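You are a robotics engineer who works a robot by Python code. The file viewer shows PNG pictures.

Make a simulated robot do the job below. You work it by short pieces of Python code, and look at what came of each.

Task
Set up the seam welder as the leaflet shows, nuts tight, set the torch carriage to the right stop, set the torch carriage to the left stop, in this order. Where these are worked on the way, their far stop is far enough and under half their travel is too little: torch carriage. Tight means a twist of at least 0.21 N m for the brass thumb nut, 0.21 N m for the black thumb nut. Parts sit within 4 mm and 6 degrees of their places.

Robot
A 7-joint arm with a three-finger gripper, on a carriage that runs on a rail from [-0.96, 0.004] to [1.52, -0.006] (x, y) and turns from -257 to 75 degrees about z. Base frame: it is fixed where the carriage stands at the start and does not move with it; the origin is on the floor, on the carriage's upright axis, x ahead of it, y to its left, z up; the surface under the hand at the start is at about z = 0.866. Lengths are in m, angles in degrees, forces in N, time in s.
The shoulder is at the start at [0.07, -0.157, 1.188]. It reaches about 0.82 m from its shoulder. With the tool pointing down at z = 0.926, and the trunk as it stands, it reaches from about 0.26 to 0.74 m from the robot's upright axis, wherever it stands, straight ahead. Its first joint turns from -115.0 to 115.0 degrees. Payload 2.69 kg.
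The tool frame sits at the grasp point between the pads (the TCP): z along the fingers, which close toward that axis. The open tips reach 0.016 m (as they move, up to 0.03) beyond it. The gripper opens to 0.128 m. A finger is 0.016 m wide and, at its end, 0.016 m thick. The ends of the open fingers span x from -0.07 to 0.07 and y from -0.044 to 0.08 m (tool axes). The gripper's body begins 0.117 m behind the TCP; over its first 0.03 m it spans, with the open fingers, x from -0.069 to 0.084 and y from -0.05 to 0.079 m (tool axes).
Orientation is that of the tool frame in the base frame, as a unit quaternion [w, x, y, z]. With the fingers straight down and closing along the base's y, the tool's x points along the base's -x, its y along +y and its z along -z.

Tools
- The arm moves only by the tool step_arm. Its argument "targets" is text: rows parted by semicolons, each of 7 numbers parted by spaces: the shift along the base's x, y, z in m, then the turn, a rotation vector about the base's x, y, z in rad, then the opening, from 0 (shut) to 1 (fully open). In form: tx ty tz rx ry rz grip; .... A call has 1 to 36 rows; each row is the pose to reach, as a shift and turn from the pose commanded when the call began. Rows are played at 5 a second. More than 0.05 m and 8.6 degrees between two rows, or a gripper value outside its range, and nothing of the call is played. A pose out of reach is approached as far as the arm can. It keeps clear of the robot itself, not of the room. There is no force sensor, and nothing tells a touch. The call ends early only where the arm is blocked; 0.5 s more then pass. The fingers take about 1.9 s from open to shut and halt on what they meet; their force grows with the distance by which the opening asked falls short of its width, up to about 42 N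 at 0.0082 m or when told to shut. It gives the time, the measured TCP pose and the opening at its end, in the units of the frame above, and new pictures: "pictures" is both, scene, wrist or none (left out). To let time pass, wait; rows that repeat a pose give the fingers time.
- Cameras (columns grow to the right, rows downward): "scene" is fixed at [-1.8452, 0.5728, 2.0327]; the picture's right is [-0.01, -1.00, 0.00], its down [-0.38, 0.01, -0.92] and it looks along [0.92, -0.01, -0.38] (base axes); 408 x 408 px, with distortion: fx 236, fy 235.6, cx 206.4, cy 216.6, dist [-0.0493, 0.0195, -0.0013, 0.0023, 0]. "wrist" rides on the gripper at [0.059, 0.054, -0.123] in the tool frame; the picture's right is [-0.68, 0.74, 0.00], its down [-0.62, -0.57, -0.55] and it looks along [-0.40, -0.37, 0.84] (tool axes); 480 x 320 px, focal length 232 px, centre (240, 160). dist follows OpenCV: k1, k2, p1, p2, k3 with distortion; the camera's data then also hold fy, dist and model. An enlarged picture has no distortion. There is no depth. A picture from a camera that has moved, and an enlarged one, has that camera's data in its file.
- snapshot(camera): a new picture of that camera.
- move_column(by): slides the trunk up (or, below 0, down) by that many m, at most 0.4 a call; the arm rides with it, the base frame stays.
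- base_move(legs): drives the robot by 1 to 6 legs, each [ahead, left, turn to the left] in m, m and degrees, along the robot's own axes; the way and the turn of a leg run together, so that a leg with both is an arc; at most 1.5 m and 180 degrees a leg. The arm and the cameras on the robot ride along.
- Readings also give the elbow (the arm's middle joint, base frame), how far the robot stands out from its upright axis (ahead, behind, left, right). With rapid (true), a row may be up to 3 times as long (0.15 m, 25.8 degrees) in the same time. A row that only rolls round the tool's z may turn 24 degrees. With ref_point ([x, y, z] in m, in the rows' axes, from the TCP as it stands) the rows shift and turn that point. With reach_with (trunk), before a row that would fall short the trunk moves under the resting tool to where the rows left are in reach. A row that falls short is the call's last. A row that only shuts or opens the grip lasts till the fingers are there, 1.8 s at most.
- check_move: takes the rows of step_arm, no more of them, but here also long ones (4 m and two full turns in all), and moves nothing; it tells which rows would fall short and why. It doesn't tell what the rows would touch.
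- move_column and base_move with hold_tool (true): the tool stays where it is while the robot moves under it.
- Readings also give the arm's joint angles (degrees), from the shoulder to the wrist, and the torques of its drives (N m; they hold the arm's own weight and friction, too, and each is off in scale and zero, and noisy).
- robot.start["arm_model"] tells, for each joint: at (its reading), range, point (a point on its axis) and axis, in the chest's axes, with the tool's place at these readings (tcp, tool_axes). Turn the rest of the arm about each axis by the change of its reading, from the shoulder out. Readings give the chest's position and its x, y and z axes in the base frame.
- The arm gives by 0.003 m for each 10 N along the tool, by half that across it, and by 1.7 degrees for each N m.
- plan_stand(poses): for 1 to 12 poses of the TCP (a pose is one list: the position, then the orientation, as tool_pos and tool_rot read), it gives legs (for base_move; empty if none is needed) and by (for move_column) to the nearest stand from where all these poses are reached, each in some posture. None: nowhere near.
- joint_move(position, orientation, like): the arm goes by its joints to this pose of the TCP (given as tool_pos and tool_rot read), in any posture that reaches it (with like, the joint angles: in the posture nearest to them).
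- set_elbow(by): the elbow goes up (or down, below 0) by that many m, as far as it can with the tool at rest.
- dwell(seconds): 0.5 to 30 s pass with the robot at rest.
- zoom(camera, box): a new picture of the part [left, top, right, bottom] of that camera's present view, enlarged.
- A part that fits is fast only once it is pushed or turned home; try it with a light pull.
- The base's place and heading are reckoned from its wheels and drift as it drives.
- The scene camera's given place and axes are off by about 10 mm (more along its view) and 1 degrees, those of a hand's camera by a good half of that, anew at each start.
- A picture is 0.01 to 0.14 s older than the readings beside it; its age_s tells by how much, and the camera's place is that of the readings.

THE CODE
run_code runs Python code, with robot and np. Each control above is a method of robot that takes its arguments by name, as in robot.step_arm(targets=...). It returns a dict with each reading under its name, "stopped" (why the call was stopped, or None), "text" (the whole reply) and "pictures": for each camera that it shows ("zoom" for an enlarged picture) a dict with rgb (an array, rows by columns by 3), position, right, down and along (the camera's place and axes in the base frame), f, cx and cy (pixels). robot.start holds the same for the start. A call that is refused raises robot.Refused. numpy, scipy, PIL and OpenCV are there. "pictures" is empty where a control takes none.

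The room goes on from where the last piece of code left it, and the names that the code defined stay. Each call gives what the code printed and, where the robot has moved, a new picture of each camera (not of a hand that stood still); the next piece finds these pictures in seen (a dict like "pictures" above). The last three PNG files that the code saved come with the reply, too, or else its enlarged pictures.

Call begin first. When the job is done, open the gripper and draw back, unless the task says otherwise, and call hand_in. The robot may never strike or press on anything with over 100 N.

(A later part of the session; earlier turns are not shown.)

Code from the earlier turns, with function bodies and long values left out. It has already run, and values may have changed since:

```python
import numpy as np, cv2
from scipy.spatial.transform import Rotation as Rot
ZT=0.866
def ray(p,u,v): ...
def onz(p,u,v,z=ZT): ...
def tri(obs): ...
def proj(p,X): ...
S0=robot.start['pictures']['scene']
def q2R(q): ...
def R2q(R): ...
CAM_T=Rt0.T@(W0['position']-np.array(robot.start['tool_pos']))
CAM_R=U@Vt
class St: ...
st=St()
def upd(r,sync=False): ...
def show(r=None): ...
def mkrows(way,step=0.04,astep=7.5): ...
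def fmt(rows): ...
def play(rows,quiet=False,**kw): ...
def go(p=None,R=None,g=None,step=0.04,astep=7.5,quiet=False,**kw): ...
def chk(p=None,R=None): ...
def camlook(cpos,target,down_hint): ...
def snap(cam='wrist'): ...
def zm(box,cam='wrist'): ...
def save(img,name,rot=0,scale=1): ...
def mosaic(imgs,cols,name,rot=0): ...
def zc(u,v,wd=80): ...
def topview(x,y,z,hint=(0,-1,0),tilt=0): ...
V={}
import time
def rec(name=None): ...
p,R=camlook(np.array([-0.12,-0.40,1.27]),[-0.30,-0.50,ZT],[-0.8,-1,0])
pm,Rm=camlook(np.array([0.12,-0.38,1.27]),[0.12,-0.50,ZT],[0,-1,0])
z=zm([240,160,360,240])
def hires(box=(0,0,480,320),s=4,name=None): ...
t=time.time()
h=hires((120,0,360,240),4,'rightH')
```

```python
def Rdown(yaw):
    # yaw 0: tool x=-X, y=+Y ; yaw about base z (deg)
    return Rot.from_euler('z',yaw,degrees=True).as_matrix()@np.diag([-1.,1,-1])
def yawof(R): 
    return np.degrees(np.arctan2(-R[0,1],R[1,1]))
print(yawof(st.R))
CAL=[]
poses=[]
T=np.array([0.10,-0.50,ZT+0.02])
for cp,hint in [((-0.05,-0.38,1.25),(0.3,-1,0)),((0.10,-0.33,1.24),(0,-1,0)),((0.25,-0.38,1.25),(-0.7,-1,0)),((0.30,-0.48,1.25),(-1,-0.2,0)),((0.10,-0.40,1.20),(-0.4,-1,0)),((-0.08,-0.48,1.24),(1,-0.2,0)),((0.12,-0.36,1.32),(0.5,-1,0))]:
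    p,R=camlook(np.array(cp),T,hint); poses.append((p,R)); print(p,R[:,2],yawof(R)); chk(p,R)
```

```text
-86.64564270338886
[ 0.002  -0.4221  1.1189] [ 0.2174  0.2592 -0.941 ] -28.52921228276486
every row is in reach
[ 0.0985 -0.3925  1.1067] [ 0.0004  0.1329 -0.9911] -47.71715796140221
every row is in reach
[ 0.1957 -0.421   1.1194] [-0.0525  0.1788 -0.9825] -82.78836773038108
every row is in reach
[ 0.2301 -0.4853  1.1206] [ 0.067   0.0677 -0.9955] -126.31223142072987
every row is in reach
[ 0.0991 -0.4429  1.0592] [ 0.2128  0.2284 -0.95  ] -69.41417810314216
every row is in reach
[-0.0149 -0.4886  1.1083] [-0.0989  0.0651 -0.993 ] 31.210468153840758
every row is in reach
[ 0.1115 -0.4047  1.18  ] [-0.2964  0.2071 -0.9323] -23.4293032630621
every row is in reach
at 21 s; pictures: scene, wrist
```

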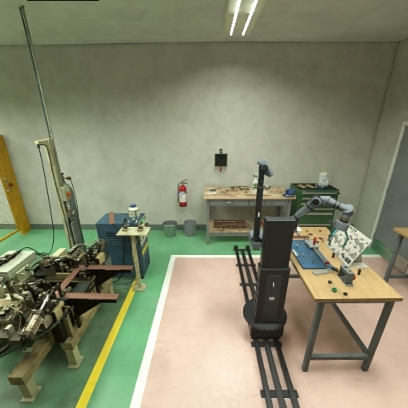

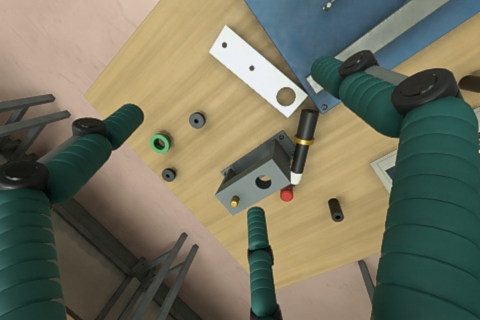

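```python
for p,R in poses:
    go(p,R)
    r=robot.dwell(seconds=0.5);upd(r);show()
    CAL.append(hires(s=4))
mosaic([cv2.resize(c['rgb'],(640,427),interpolation=cv2.INTER_AREA) for c in CAL],3,'a.png')
```

```text
t 22.9 pos [0.0021, -0.4219, 1.1158] err [ 0.0001  0.0002 -0.0031] [-0.   0.1  0.2] w 0.1281 q [88.9, 20.8, 21.7, 97.1, -22.4, 95.9, -111.9] stop None
t 23.4 pos [0.0017, -0.4232, 1.1156] err [-0.0003 -0.0011 -0.0033] [ 0.2  0.  -0.2] w 0.1281 q [89.0, 20.9, 21.7, 97.1, -22.3, 95.9, -111.9] stop None
t 25.3 pos [0.101, -0.3912, 1.1059] err [ 0.0025  0.0013 -0.0008] [-0.  -0.1  0.2] w 0.1281 q [66.3, 28.3, 7.9, 116.9, -21.2, 74.1, -67.7] stop None
t 25.8 pos [0.101, -0.3913, 1.1062] err [ 0.0025  0.0012 -0.0005] [-0.  -0.1  0.2] w 0.1281 q [66.3, 28.3, 7.9, 116.8, -21.3, 74.2, -67.7] stop None
t 27.3 pos [0.1983, -0.4206, 1.1205] err [0.0026 0.0004 0.0011] [-0.   0.3 -0.1] w 0.1281 q [53.6, 26.3, 18.7, 97.9, -27.4, 88.1, -22.2] stop None
t 27.8 pos [0.1966, -0.4206, 1.1209] err [0.0009 0.0004 0.0015] [ 0.1 -0.1 -0.1] w 0.1281 q [53.9, 26.5, 18.7, 98.0, -26.9, 88.1, -22.7] stop None
t 29.9 pos [0.2312, -0.4853, 1.12] err [ 0.0011  0.     -0.0006] [ 0.1 -0.2  0.1] w 0.1281 q [50.0, 32.5, 26.1, 85.2, -20.2, 85.7, 17.2] stop None
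t 30.4 pos [0.2313, -0.4854, 1.12] err [ 0.0012 -0.0001 -0.0006] [ 0.2 -0.1  0.1] w 0.1281 q [50.0, 32.5, 26.1, 85.2, -20.3, 85.7, 17.2] stop None
t 32.5 pos [0.1001, -0.4433, 1.0587] err [ 0.001  -0.0004 -0.0005] [-0.2 -0.3  0.3] w 0.1281 q [69.6, 32.4, 27.9, 101.7, -11.9, 78.6, -61.9] stop None
t 33.0 pos [0.1001, -0.4432, 1.0588] err [ 0.001  -0.0003 -0.0004] [-0.1 -0.1  0.1] w 0.1281 q [69.5, 32.4, 27.8, 101.7, -12.0, 78.5, -61.6] stop None
t 36.1 pos [-0.0151, -0.486, 1.1086] err [-0.0002  0.0026  0.0003] [-0.3 -0.2  0.4] w 0.1281 q [88.0, 10.7, 19.8, 98.7, -28.0, 76.1, -148.7] stop None
t 36.6 pos [-0.015, -0.4862, 1.1087] err [-0.0001  0.0024  0.0004] [-0.1 -0.   0.1] w 0.1281 q [87.9, 10.8, 19.8, 98.6, -28.1, 76.1, -148.4] stop None
t 38.7 pos [0.1098, -0.4057, 1.1783] err [-0.0017 -0.001  -0.0017] [ 0.   0.1 -0.2] w 0.1281 q [64.6, 14.1, 12.5, 96.2, -47.8, 105.5, -86.3] stop None
t 39.2 pos [0.1093, -0.4058, 1.178] err [-0.0022 -0.0011 -0.002 ] [ 0.1  0.  -0. ] w 0.1281 q [64.7, 14.0, 12.6, 96.1, -47.7, 105.6, -86.7] stop None
at 39 s; pictures: scene, wrist, a.png
```

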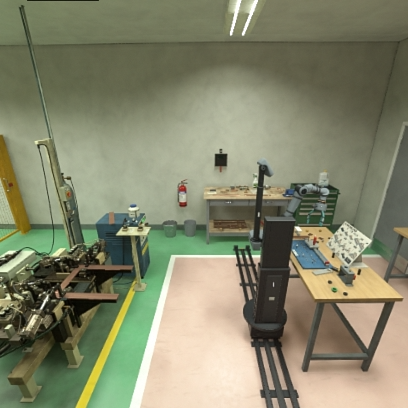

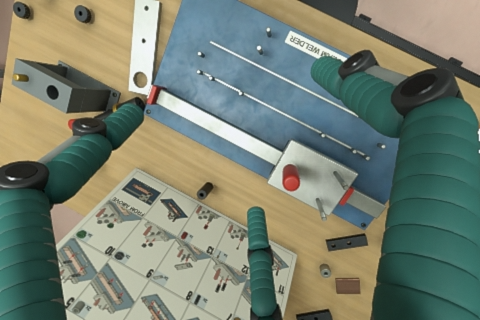

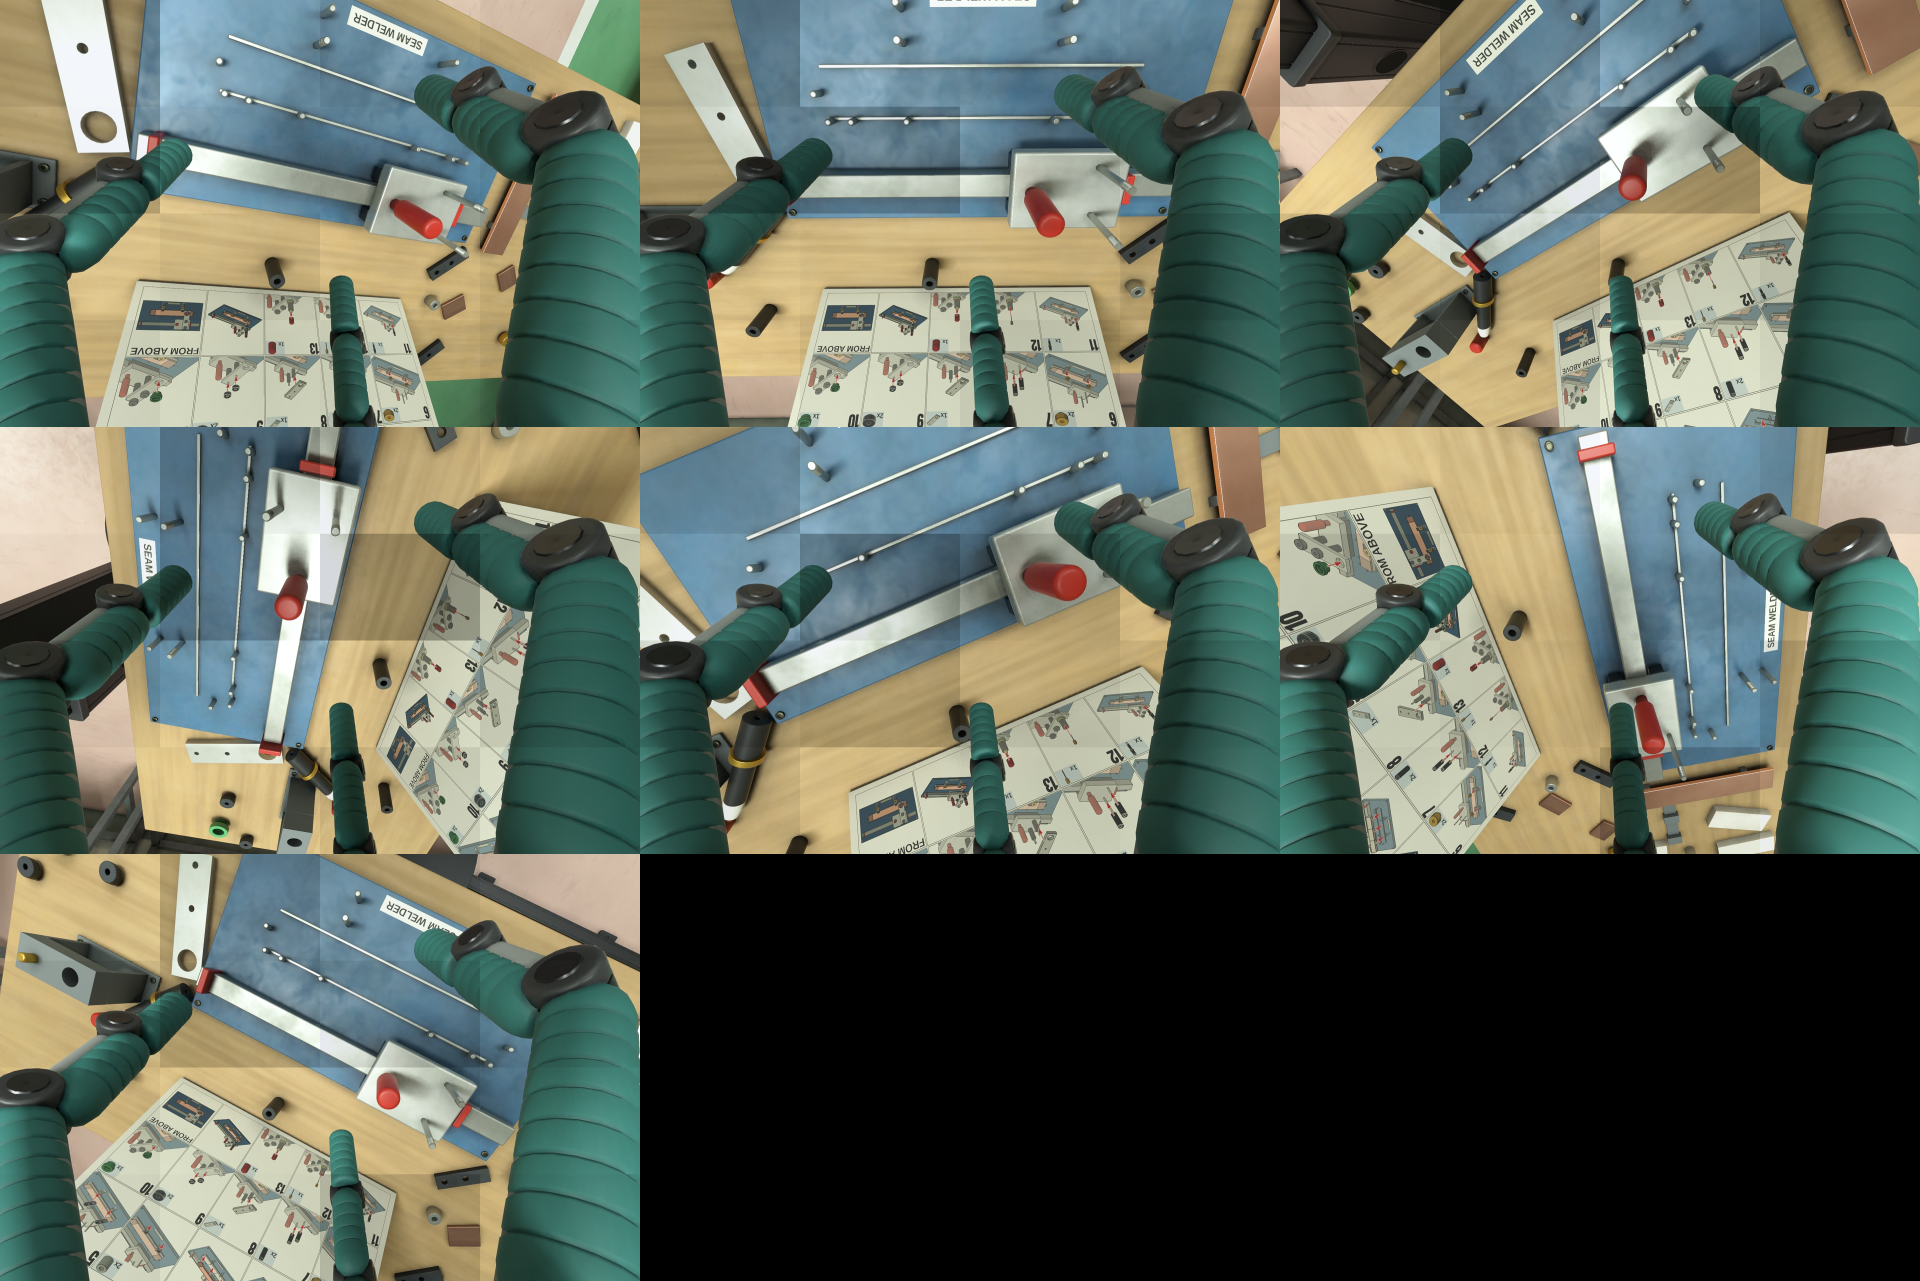

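```python
from scipy.optimize import least_squares
import itertools,pickle
def fingermask(img):
    hsv=cv2.cvtColor(img,cv2.COLOR_RGB2HSV)
    m=((hsv[...,0]>72)&(hsv[...,0]<95)&(hsv[...,1]>70)).astype(np.uint8)
    return m
FM=(np.mean([fingermask(c['rgb']) for c in CAL],0)>0.5).astype(np.uint8)
stack=np.array([cv2.cvtColor(c['rgb'],cv2.COLOR_RGB2GRAY) for c in CAL]).astype(float)
FM=cv2.morphologyEx(FM,cv2.MORPH_OPEN,np.ones((7,7)))
FM=cv2.morphologyEx(FM,cv2.MORPH_CLOSE,np.ones((151,151)))
for (cx,cy,r_) in [(357*4,64*4,90),(425*4,90*4,150),(88*4,126*4,80),(20*4,176*4,120),(260*4,255*4,70)]: cv2.circle(FM,(cx,cy),r_,1,-1)
FM=cv2.dilate(FM,np.ones((25,25)))
sift=cv2.SIFT_create(nfeatures=6000,contrastThreshold=0.015)
def feats(c):
    g=cv2.cvtColor(c['rgb'],cv2.COLOR_RGB2GRAY)
    m=(1-FM)*255
    for i in range(1,4): m[:,i*480-6:i*480+6]=0; m[i*320-6:i*320+6,:]=0
    k,d=sift.detectAndCompute(g,m.astype(np.uint8))
    d=np.sqrt(d/(d.sum(1,keepdims=True)+1e-9))
    return np.array([x.pt for x in k])+0.25,d.astype(np.float32)   # continuous coords (opencv SIFT has a .25 bias)
FE=[feats(c) for c in CAL]
print([len(f[0]) for f in FE])
def rays(c,uv):
    x=(uv[:,0]-c['cx'])/c['f'];y=(uv[:,1]-c['cy'])/c['f']
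    d=c['along'][None]+x[:,None]*c['right'][None]+y[:,None]*c['down'][None]
    return d/np.linalg.norm(d,axis=1,keepdims=True)
MT={}
bf=cv2.BFMatcher()
for i,j in itertools.combinations(range(len(CAL)),2):
    m=bf.knnMatch(FE[i][1],FE[j][1],k=2)
    m=np.array([(a.queryIdx,a.trainIdx) for a,b in m if a.distance<0.8*b.distance])
    a=FE[i][0][m[:,0]];b=FE[j][0][m[:,1]]
    da=rays(CAL[i],a);db=rays(CAL[j],b);n=np.cross(da,db);n/=np.linalg.norm(n,axis=1,keepdims=True)
    ok=np.abs(n@(CAL[j]['position']-CAL[i]['position']))<0.012
    m=m[ok];a=a[ok];b=b[ok]
    K=np.array([[CAL[0]['f'],0,960],[0,CAL[0]['f'],640],[0,0,1]])
    if len(m)<12: continue
    E,inl=cv2.findEssentialMat(a,b,K,cv2.RANSAC,0.9999,1.0)
    MT[i,j]=m[inl.ravel()>0]
print({k:len(v) for k,v in MT.items()})
```

```text
[2796, 2157, 2789, 2352, 1800, 2580, 2809]
{(0, 1): 487, (0, 2): 293, (0, 3): 191, (0, 4): 245, (0, 5): 448, (0, 6): 436, (1, 2): 310, (1, 3): 233, (1, 4): 271, (1, 5): 285, (1, 6): 476, (2, 3): 338, (2, 4): 295, (2, 5): 225, (2, 6): 430, (3, 4): 194, (3, 5): 120, (3, 6): 268, (4, 5): 202, (4, 6): 261, (5, 6): 277}
at 39 s; pictures: none, as the robot has not moved
```

```python
from scipy.sparse import lil_matrix
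par={}
def find(a):
    while par.setdefault(a,a)!=a: a=par[a]
    return a
for (i,j),m in MT.items():
    for a,b in m: par[find((i,a))]=find((j,b))
tr={}
for k in list(par): tr.setdefault(find(k),[]).append(k)
tracks=[t for t in tr.values() if len(t)>=3 and len(set(i for i,_ in t))==len(t)]
X0=[];TR=[]
for t in tracks:
    X,e=tri([(CAL[i],*FE[i][0][a]) for i,a in t])
    if max(e)<0.008 and 0.84<X[2]<1.15: X0.append(X);TR.append(t)
X0=np.array(X0);print(len(TR))
obs=np.array([(i,k,*FE[i][0][a]) for k,t in enumerate(TR) for i,a in t])
ci=obs[:,0].astype(int);pi=obs[:,1].astype(int);uv=obs[:,2:]
N=len(CAL)
def camR(c): 
    R=np.array([c['right'],c['down'],c['along']]).T;U,_,Vt=np.linalg.svd(R);return U@Vt
R0=np.array([camR(c) for c in CAL]);C0=np.array([c['position'] for c in CAL])
F0=CAL[0]['f']
def unpack(x):
    c=x[:N*6].reshape(N,6);Rs=Rot.from_rotvec(c[:,:3]).as_matrix()@R0;Cs=C0+c[:,3:]
    return Rs,Cs,x[N*6:N*6+4],x[N*6+4:].reshape(-1,3)
def res(x):
    Rs,Cs,k,X=unpack(x)
    d=np.einsum('nij,ni->nj',Rs[ci],X[pi]-Cs[ci]);xy=d[:,:2]/d[:,2:]
    xy=xy*(1+k[3]*(xy**2).sum(1,keepdims=True))
    r=(xy*F0*(1+k[0])+[960+k[1]*1000,640+k[2]*1000]-uv).ravel()
    c=x[:N*6].reshape(N,6)
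    return np.r_[r,(c[:,:3]/0.05).ravel(),(c[:,3:]/0.01).ravel(),k*KW]
S=lil_matrix((2*len(obs)+N*6+4,N*6+4+3*len(TR)),dtype=int)
for n in range(len(obs)):
    for d in (0,1):
        S[2*n+d,ci[n]*6:ci[n]*6+6]=1;S[2*n+d,N*6:N*6+4]=1;S[2*n+d,N*6+4+3*pi[n]:N*6+7+3*pi[n]]=1
S[2*len(obs):,:N*6+4]=1
for KW in (1.,1e6):
    x0=np.r_[np.zeros(N*6+4),X0.ravel()]
    sol=least_squares(res,x0,jac_sparsity=S,loss='soft_l1',f_scale=0.5,x_scale='jac',max_nfev=60)
    Rs,Cs,k,X=unpack(sol.x);r=res(sol.x)[:2*len(obs)]
    print('intr',k,'med',np.median(np.abs(r)),sol.cost)
def handeye(key,Rs,Cs,views):
    def f(x):
        Rg=Rot.from_rotvec(x[:3]).as_matrix();tg=x[3:6];s=1+x[6]
        Rh=CAM_R@Rot.from_rotvec(x[7:10]).as_matrix();th=CAM_T+x[10:13]
        out=[]
        for R,C,c in zip(Rs,Cs,views):
            p,Rt=c[key]
            Rv=Rg@R;Cv=Rg@(C-Cs.mean(0))*s+Cs.mean(0)+tg
            Rtv=Rv@Rh.T;pv=Cv-Rtv@th
            out+=list((pv-p)*1000)+list(Rot.from_matrix(Rtv@Rt.T).as_rotvec()*57.3*8)
        return np.array(out)
    s=least_squares(f,np.zeros(13));r=s.fun.reshape(-1,6)/[1,1,1,8,8,8]
    print(key,'rot',s.x[7:10]*57.3,'t',s.x[10:13]*1000,'scale',s.x[6]);print(r.round(2));return s.x
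hx1=handeye('cmd',Rs,Cs,CAL);hx2=handeye('meas',Rs,Cs,CAL)
```

```text
931
intr [ 0.0001 -0.0005 -0.0001 -0.0001] med 0.0911864800215767 166.04170750058796
intr [-0. -0.  0. -0.] med 0.08997436272073855 166.42145414435134
cmd rot [0.6739 0.0078 0.464 ] t [  0.5236   1.5839 -12.406 ] scale 0.014231290624229325
[[-0.73 -0.7  -0.91  0.17  0.14 -0.08]
 [ 2.19  0.75  0.4   0.01 -0.03  0.11]
 [ 1.33  0.06  1.78 -0.07  0.   -0.11]
 [-0.04 -0.07 -0.22  0.02  0.07  0.12]
 [-0.64 -0.2  -0.63 -0.12 -0.04  0.1 ]
 [ 0.66  1.31  0.57 -0.09 -0.05  0.02]
 [-2.78 -1.15 -0.99  0.06 -0.01 -0.12]]
meas rot [0.6155 0.0486 0.55  ] t [-1.116  -0.3812 -8.6736] scale 0.003737695428465496
[[-0.03  0.78  1.47 -0.04  0.06  0.14]
 [ 0.15 -0.08  0.3   0.13  0.01 -0.05]
 [ 1.09 -0.3  -0.34 -0.03  0.02 -0.03]
 [-0.68 -0.25 -0.28 -0.06  0.04  0.07]
 [-0.93  0.56 -0.17  0.05 -0.04  0.02]
 [ 0.7  -0.86 -0.79 -0.05 -0.08 -0.09]
 [-0.3   0.15 -0.18 -0.02 -0.06 -0.05]]
at 39 s; pictures: none, as the robot has not moved
```

```python
go([0.10,-0.42,1.12],Rdown(-47.5))
FG={}
SZ=[]
for g in (1.0,0.6,0.35,0.2,0.1,0.0):
    go(g=g); r=robot.dwell(seconds=0.5);upd(r)
    FG[g]=hires(s=4); FG[g]['w']=st.r['gripper_width']
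    u,v=proj(S0,st.mp+[0,0,0.04]); SZ.append(zm([u-26,v-26,u+26,v+26],'scene'))
mosaic([cv2.resize(c['rgb'],(640,427),interpolation=cv2.INTER_AREA) for c in FG.values()],3,'a.png')
mosaic(SZ,3,'b.png')
```

```text
t 40.6 pos [0.0984, -0.4199, 1.12] err [-0.0016  0.0001  0.    ] [-0.2  0.1 -0.1] w 0.1281 q [67.1, 27.7, 4.9, 116.6, -18.9, 68.7, -65.9] stop None
t 40.8 pos [0.0989, -0.4203, 1.1198] err [-0.0011 -0.0003 -0.0002] [-0.1  0.2 -0.1] w 0.1281 q [67.0, 27.6, 4.8, 116.6, -19.0, 68.7, -65.9] stop None
t 42.5 pos [0.0986, -0.4198, 1.12] err [-0.0014  0.0002  0.    ] [-0.1  0.2 -0.1] w 0.077 q [67.0, 27.7, 4.8, 116.7, -18.9, 68.7, -65.9] stop None
t 43.8 pos [0.0986, -0.4198, 1.12] err [-0.0014  0.0002  0.    ] [-0.1  0.2 -0.1] w 0.0448 q [67.0, 27.7, 4.8, 116.7, -18.9, 68.7, -65.9] stop None
t 45.1 pos [0.0986, -0.4198, 1.12] err [-0.0014  0.0002  0.    ] [-0.1  0.2 -0.1] w 0.0252 q [67.0, 27.7, 4.8, 116.7, -18.9, 68.7, -65.9] stop None
t 46.3 pos [0.0986, -0.4198, 1.12] err [-0.0014  0.0002  0.    ] [-0.1  0.2 -0.1] w 0.0133 q [67.0, 27.7, 4.8, 116.7, -18.9, 68.7, -65.9] stop None
t 47.6 pos [0.0986, -0.4199, 1.12] err [-0.0014  0.0001  0.    ] [-0.1  0.2 -0.1] w 0.0027 q [67.0, 27.7, 4.8, 116.7, -18.9, 68.7, -65.9] stop None
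at 48 s; pictures: scene, wrist, a.png, b.png
```

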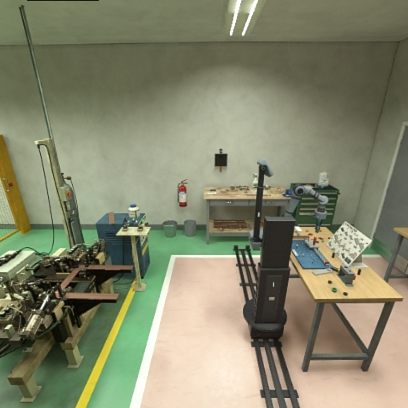

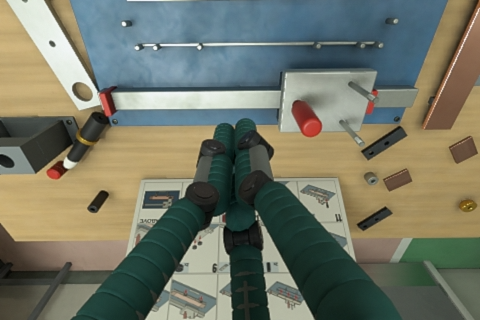

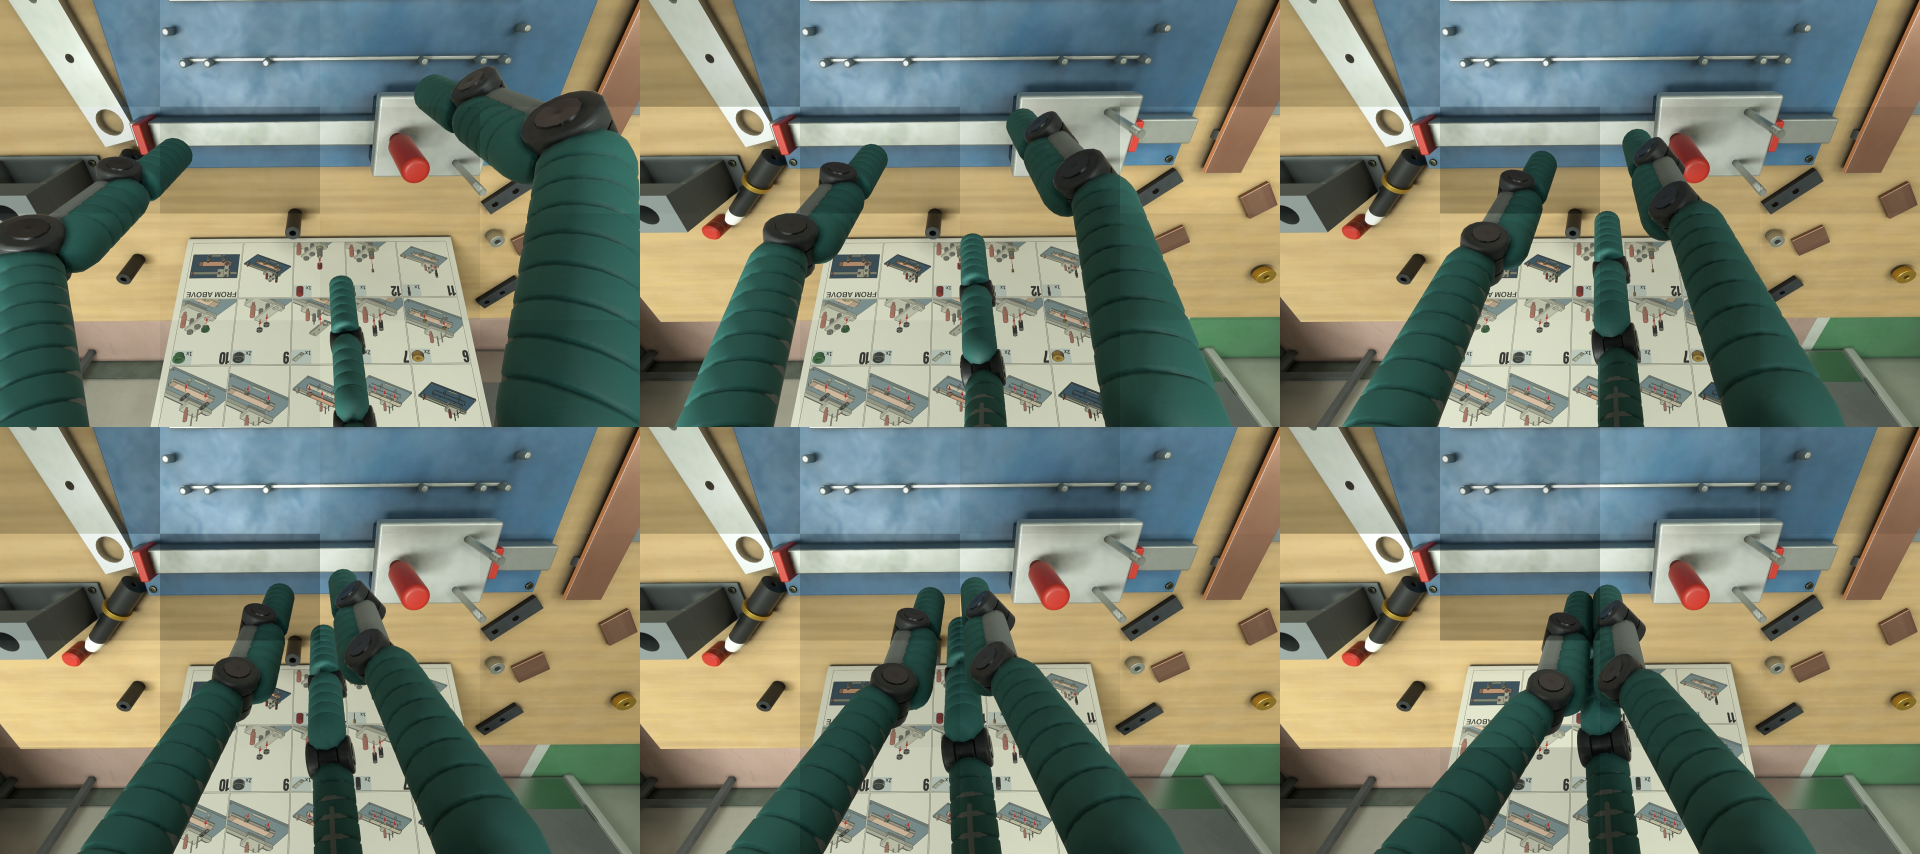

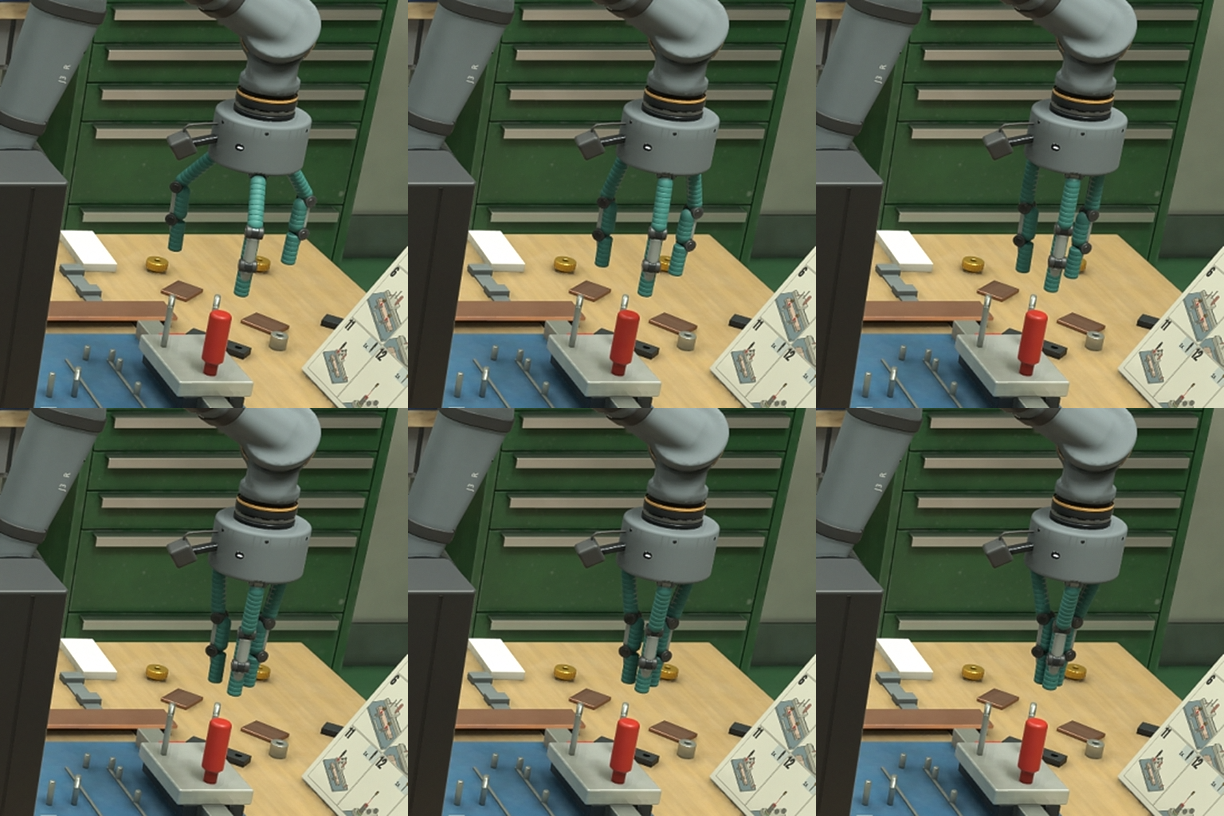

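```python
HE_R=CAM_R@Rot.from_rotvec(hx2[7:10]).as_matrix();HE_T=CAM_T+hx2[10:13]*[1,1,0]
def projT(c,P,R=None,T=None):
    R=HE_R if R is None else R;T=HE_T if T is None else T
    d=(np.atleast_2d(P)-T)@R
    return np.c_[c['cx']+c['f']*d[:,0]/d[:,2],c['cy']+c['f']*d[:,1]/d[:,2]]
FANG=np.radians([90,210,330])
def circ(c,r,n=48,e1=(1,0,0),e2=(0,1,0)):
    a=np.linspace(0,2*np.pi,n+1)
    return np.array(c)+r*(np.cos(a)[:,None]*np.array(e1)+np.sin(a)[:,None]*np.array(e2))
def poly(img,uv,col=(255,0,0),th=1):
    cv2.polylines(img,[np.round((uv-0.5)*16).astype(np.int32)],False,col,th,cv2.LINE_AA,4)
outs=[]
for g,zt in ((1.0,0.016),(0.6,0.028),(0.35,0.03),(0.2,0.03)):
    c=FG[g];img=c['rgb'].copy()
    for a in FANG:
        r_=c['w']/2+0.008
        for z in (zt,zt-0.01,zt-0.02): poly(img,projT(c,circ([r_*np.cos(a),r_*np.sin(a),z],0.008)))
        u,v=projT(c,[r_*np.cos(a),r_*np.sin(a),zt-0.005])[0].astype(int)
    for a in FANG:
        u,v=projT(c,[r_*np.cos(a),r_*np.sin(a),zt-0.008])[0].astype(int)
        outs.append(img[v-130:v+130,u-130:u+130])
mosaic(outs,6,'a.png')
```

```text
at 48 s; pictures: a.png
```

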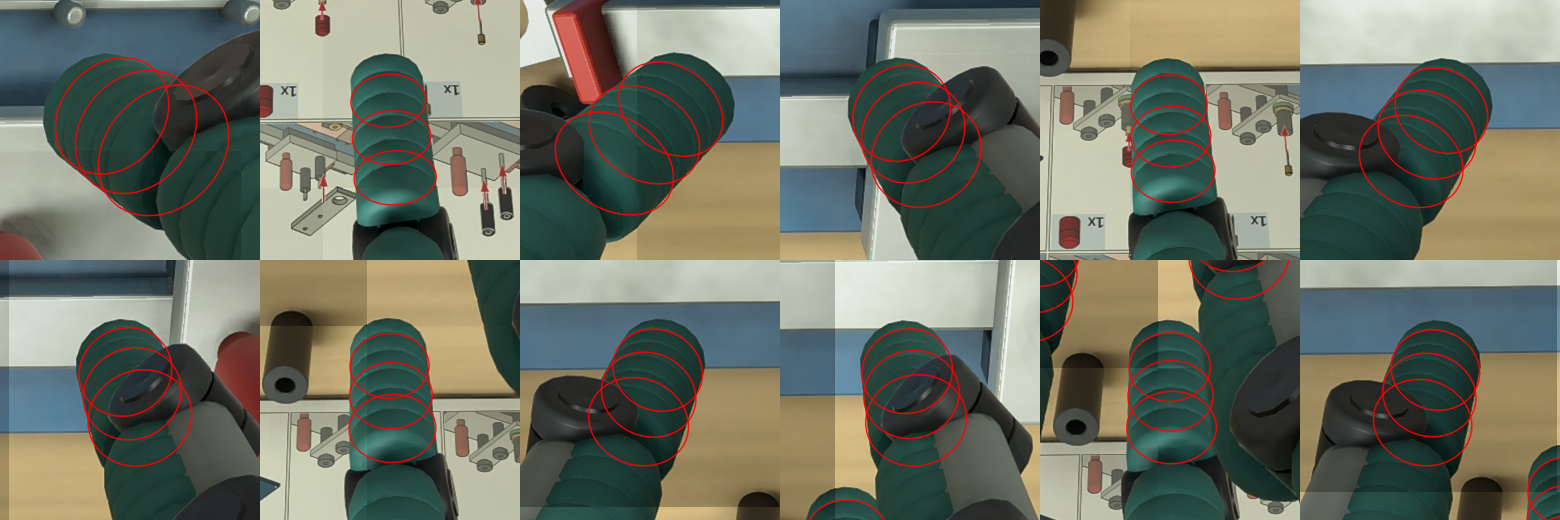

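```python
from scipy.spatial import ConvexHull
def hull_sd(pts,P):
    h=ConvexHull(P);return (pts@h.equations[:,:2].T+h.equations[:,2]).max(1)
def tipcloud(w,a,zt,rad=0.008,L=0.012,dr=0):
    r_=w/2+0.008+dr
    return np.r_[circ([r_*np.cos(a),r_*np.sin(a),zt],rad,64),circ([r_*np.cos(a),r_*np.sin(a),zt-L],rad,64)]
gs=[1.0,0.6,0.35,0.2,0.1]
zt0={1.0:0.016,0.6:0.028,0.35:0.03,0.2:0.03,0.1:0.03}
EP={}
T1=HE_T+[0,0,-0.005]
for g in gs:
    c=FG[g];im=c['rgb'].astype(float)
    m=fingermask(c['rgb']);m=cv2.morphologyEx(m,cv2.MORPH_OPEN,np.ones((3,3)));m=cv2.morphologyEx(m,cv2.MORPH_CLOSE,np.ones((5,5)))
    cs,_=cv2.findContours(m,cv2.RETR_LIST,cv2.CHAIN_APPROX_NONE)
    pts=np.concatenate([x[:,0] for x in cs if len(x)>100])+0.5
    for k,a in enumerate(FANG):
        P_=projT(c,tipcloud(c['w'],a,zt0[g]),T=T1);sd=hull_sd(pts,P_)
        c0=P_[:65].mean(0);ax=c0-P_[65:].mean(0);ax/=np.linalg.norm(ax)
        ok=(np.abs(sd)<7)&((pts-c0)@ax>-12)
        EP[g,k]=pts[ok]
def f(x):
    R=HE_R@Rot.from_rotvec(x[:3]).as_matrix();T=HE_T+x[3:6]
    zt=[0.016,*x[6:10]];out=[]
    for i,g in enumerate(gs):
        for k,a in enumerate(FANG):
            if len(EP[g,k]): out+=list(hull_sd(EP[g,k],projT(FG[g],tipcloud(FG[g]['w'],a,zt[i],x[10],dr=x[11]),R,T))+0.5)
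    return np.r_[out,x[:3]*57.3/0.02]
x0=np.r_[0,0,0,0,0,-0.005,0.028,0.03,0.03,0.03,0.008,0]
s=least_squares(f,x0,loss='soft_l1',f_scale=0.7,x_scale=0.001)
print(s.x[:3]*57.3,s.x[3:]*1000,np.median(np.abs(s.fun)));print(HE_T+s.x[3:6]);fx=s.x
```

```text
[ 0.0218 -0.2787  0.0464] [-0.5843  0.8262 -6.2419 27.6696 29.5992 28.9994 28.0858  7.7122 -0.0497] 0.45843457901563056
[ 0.0559  0.0554 -0.13  ]
at 48 s; pictures: none, as the robot has not moved
```

```python
def fj(x):
    Rg=Rot.from_rotvec(x[:3]).as_matrix();tg=x[3:6];sc=1+x[6]
    Rh=CAM_R@Rot.from_rotvec(x[7:10]).as_matrix();th=CAM_T+x[10:13]
    out=[]
    for R,C,c in zip(Rs,Cs,CAL):
        p,Rt=c['meas']
        Rv=Rg@R;Cv=Rg@(C-Cs.mean(0))*sc+Cs.mean(0)+tg
        Rtv=Rv@Rh.T;pv=Cv-Rtv@th
        out+=list((pv-p)/0.0007)+list(Rot.from_matrix(Rtv@Rt.T).as_rotvec()*57.3/0.08)
    zt=[0.016,*x[13:17]]
    for i,g in enumerate(gs):
        for k,a in enumerate(FANG):
            n=len(EP[g,k])
            if n: out+=list(np.clip(hull_sd(EP[g,k],projT(FG[g],tipcloud(FG[g]['w'],a,zt[i],x[17],dr=x[18]),Rh,th))+0.5,-2,2)/0.5/np.sqrt(n/2))
    return np.array(out)
Rh0=HE_R@Rot.from_rotvec(fx[:3]).as_matrix()
x0=np.r_[hx2[:7],Rot.from_matrix(CAM_R.T@Rh0).as_rotvec(),HE_T+fx[3:6]-CAM_T,fx[6:]]
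s=least_squares(fj,x0,x_scale=0.001);x=s.x
print(x[6],x[7:10]*57.3,(CAM_T+x[10:13])*1000,x[13:]*1000);print((s.fun[:42].reshape(-1,6)*[.7,.7,.7,.08,.08,.08]).round(2))
HE_R=CAM_R@Rot.from_rotvec(x[7:10]).as_matrix();HE_T=CAM_T+x[10:13]
Rg=Rot.from_rotvec(x[:3]).as_matrix()
def toW(P): return (np.atleast_2d(P)-Cs.mean(0))@Rg.T*(1+x[6])+Cs.mean(0)+x[3:6]
def setcam(c,R,C):
    c['position']=np.array(C);c['right'],c['down'],c['along']=R[:,0].copy(),R[:,1].copy(),R[:,2].copy()
for c,R,C in zip(CAL,Rs,Cs): setcam(c,Rg@R,toW(C)[0])
XW=toW(X)
print(np.histogram(XW[:,2],bins=np.arange(0.855,0.895,0.002)))
def fixcam(c):
    p,R=c['meas'];setcam(c,R@HE_R,p+R@HE_T);return c
def tipz(w): return float(np.interp(w,[0.003,0.0133,0.0252,0.0448,0.06,0.077,0.1,0.128],[0.0272,0.0282,0.029,0.0296,0.0292,0.0277,0.0237,0.016]))
def ortho(c,x0,x1,y0,y1,z,res=0.0004):
    # view as robot sees it: picture right = -x, picture down = +y
    xs=np.arange(x1,x0,-res)-res/2;ys=np.arange(y0,y1,res)+res/2
    Xg,Yg=np.meshgrid(xs,ys);d=np.stack([Xg,Yg,np.full_like(Xg,z)],-1)-c['position']
    zz=d@c['along'];u=c['cx']+c['f']*(d@c['right'])/zz-0.5;v=c['cy']+c['f']*(d@c['down'])/zz-0.5
    return cv2.remap(c['rgb'],u.astype(np.float32),v.astype(np.float32),cv2.INTER_CUBIC)
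def grid(img,x0,x1,y0,y1,res,stp=0.02):
    img=img.copy()
    for xx in np.arange(np.ceil(x0/stp)*stp,x1,stp):
        u=int(round((x1-xx)/res-0.5));cv2.line(img,(u,0),(u,8),(255,255,0),1);cv2.putText(img,'%d'%round(xx*1000),(u-12,20),0,0.35,(255,255,0),1,cv2.LINE_AA)
        for yy in np.arange(np.ceil(y0/stp)*stp,y1,stp):
            v=int(round((yy-y0)/res-0.5));cv2.drawMarker(img,(u,v),(255,0,255),cv2.MARKER_CROSS,5,1)
    for yy in np.arange(np.ceil(y0/stp)*stp,y1,stp):
        v=int(round((yy-y0)/res-0.5));cv2.putText(img,'%d'%round(yy*1000),(2,v+4),0,0.35,(255,255,0),1,cv2.LINE_AA)
    return img
save(CAL[6],'a.png');save(CAL[3],'b.png');save(CAL[1],'c.png')
```

```text
0.004785398350924934 [ 0.6349 -0.0188  0.6683] [  56.3998   55.0056 -130.1593] [27.6791 29.5926 28.9567 27.972   7.7228 -0.0206]
[[-0.59  0.7   1.38 -0.07  0.05  0.14]
 [ 0.22 -0.01  0.37  0.12  0.01 -0.04]
 [ 1.26 -0.47 -0.29 -0.02  0.03 -0.03]
 [-0.88 -0.12 -0.23 -0.05  0.07  0.07]
 [-1.56  0.44 -0.31  0.02 -0.05  0.02]
 [ 0.97 -0.48 -0.72 -0.03 -0.09 -0.08]
 [ 0.58 -0.07 -0.2   0.01 -0.08 -0.05]]
(array([ 0,  2,  8,  4, 75, 14, 18,  7,  7,  6, 11, 17, 21, 10, 16, 19, 20, 16, 23, 13]), array([0.855, 0.857, 0.859, 0.861, 0.863, 0.865, 0.867, 0.869, 0.871, 0.873, 0.875, 0.877, 0.879, 0.881, 0.883, 0.885, 0.887, 0.889, 0.891, 0.893, 0.895]))
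at 48 s; pictures: a.png, b.png, c.png
```

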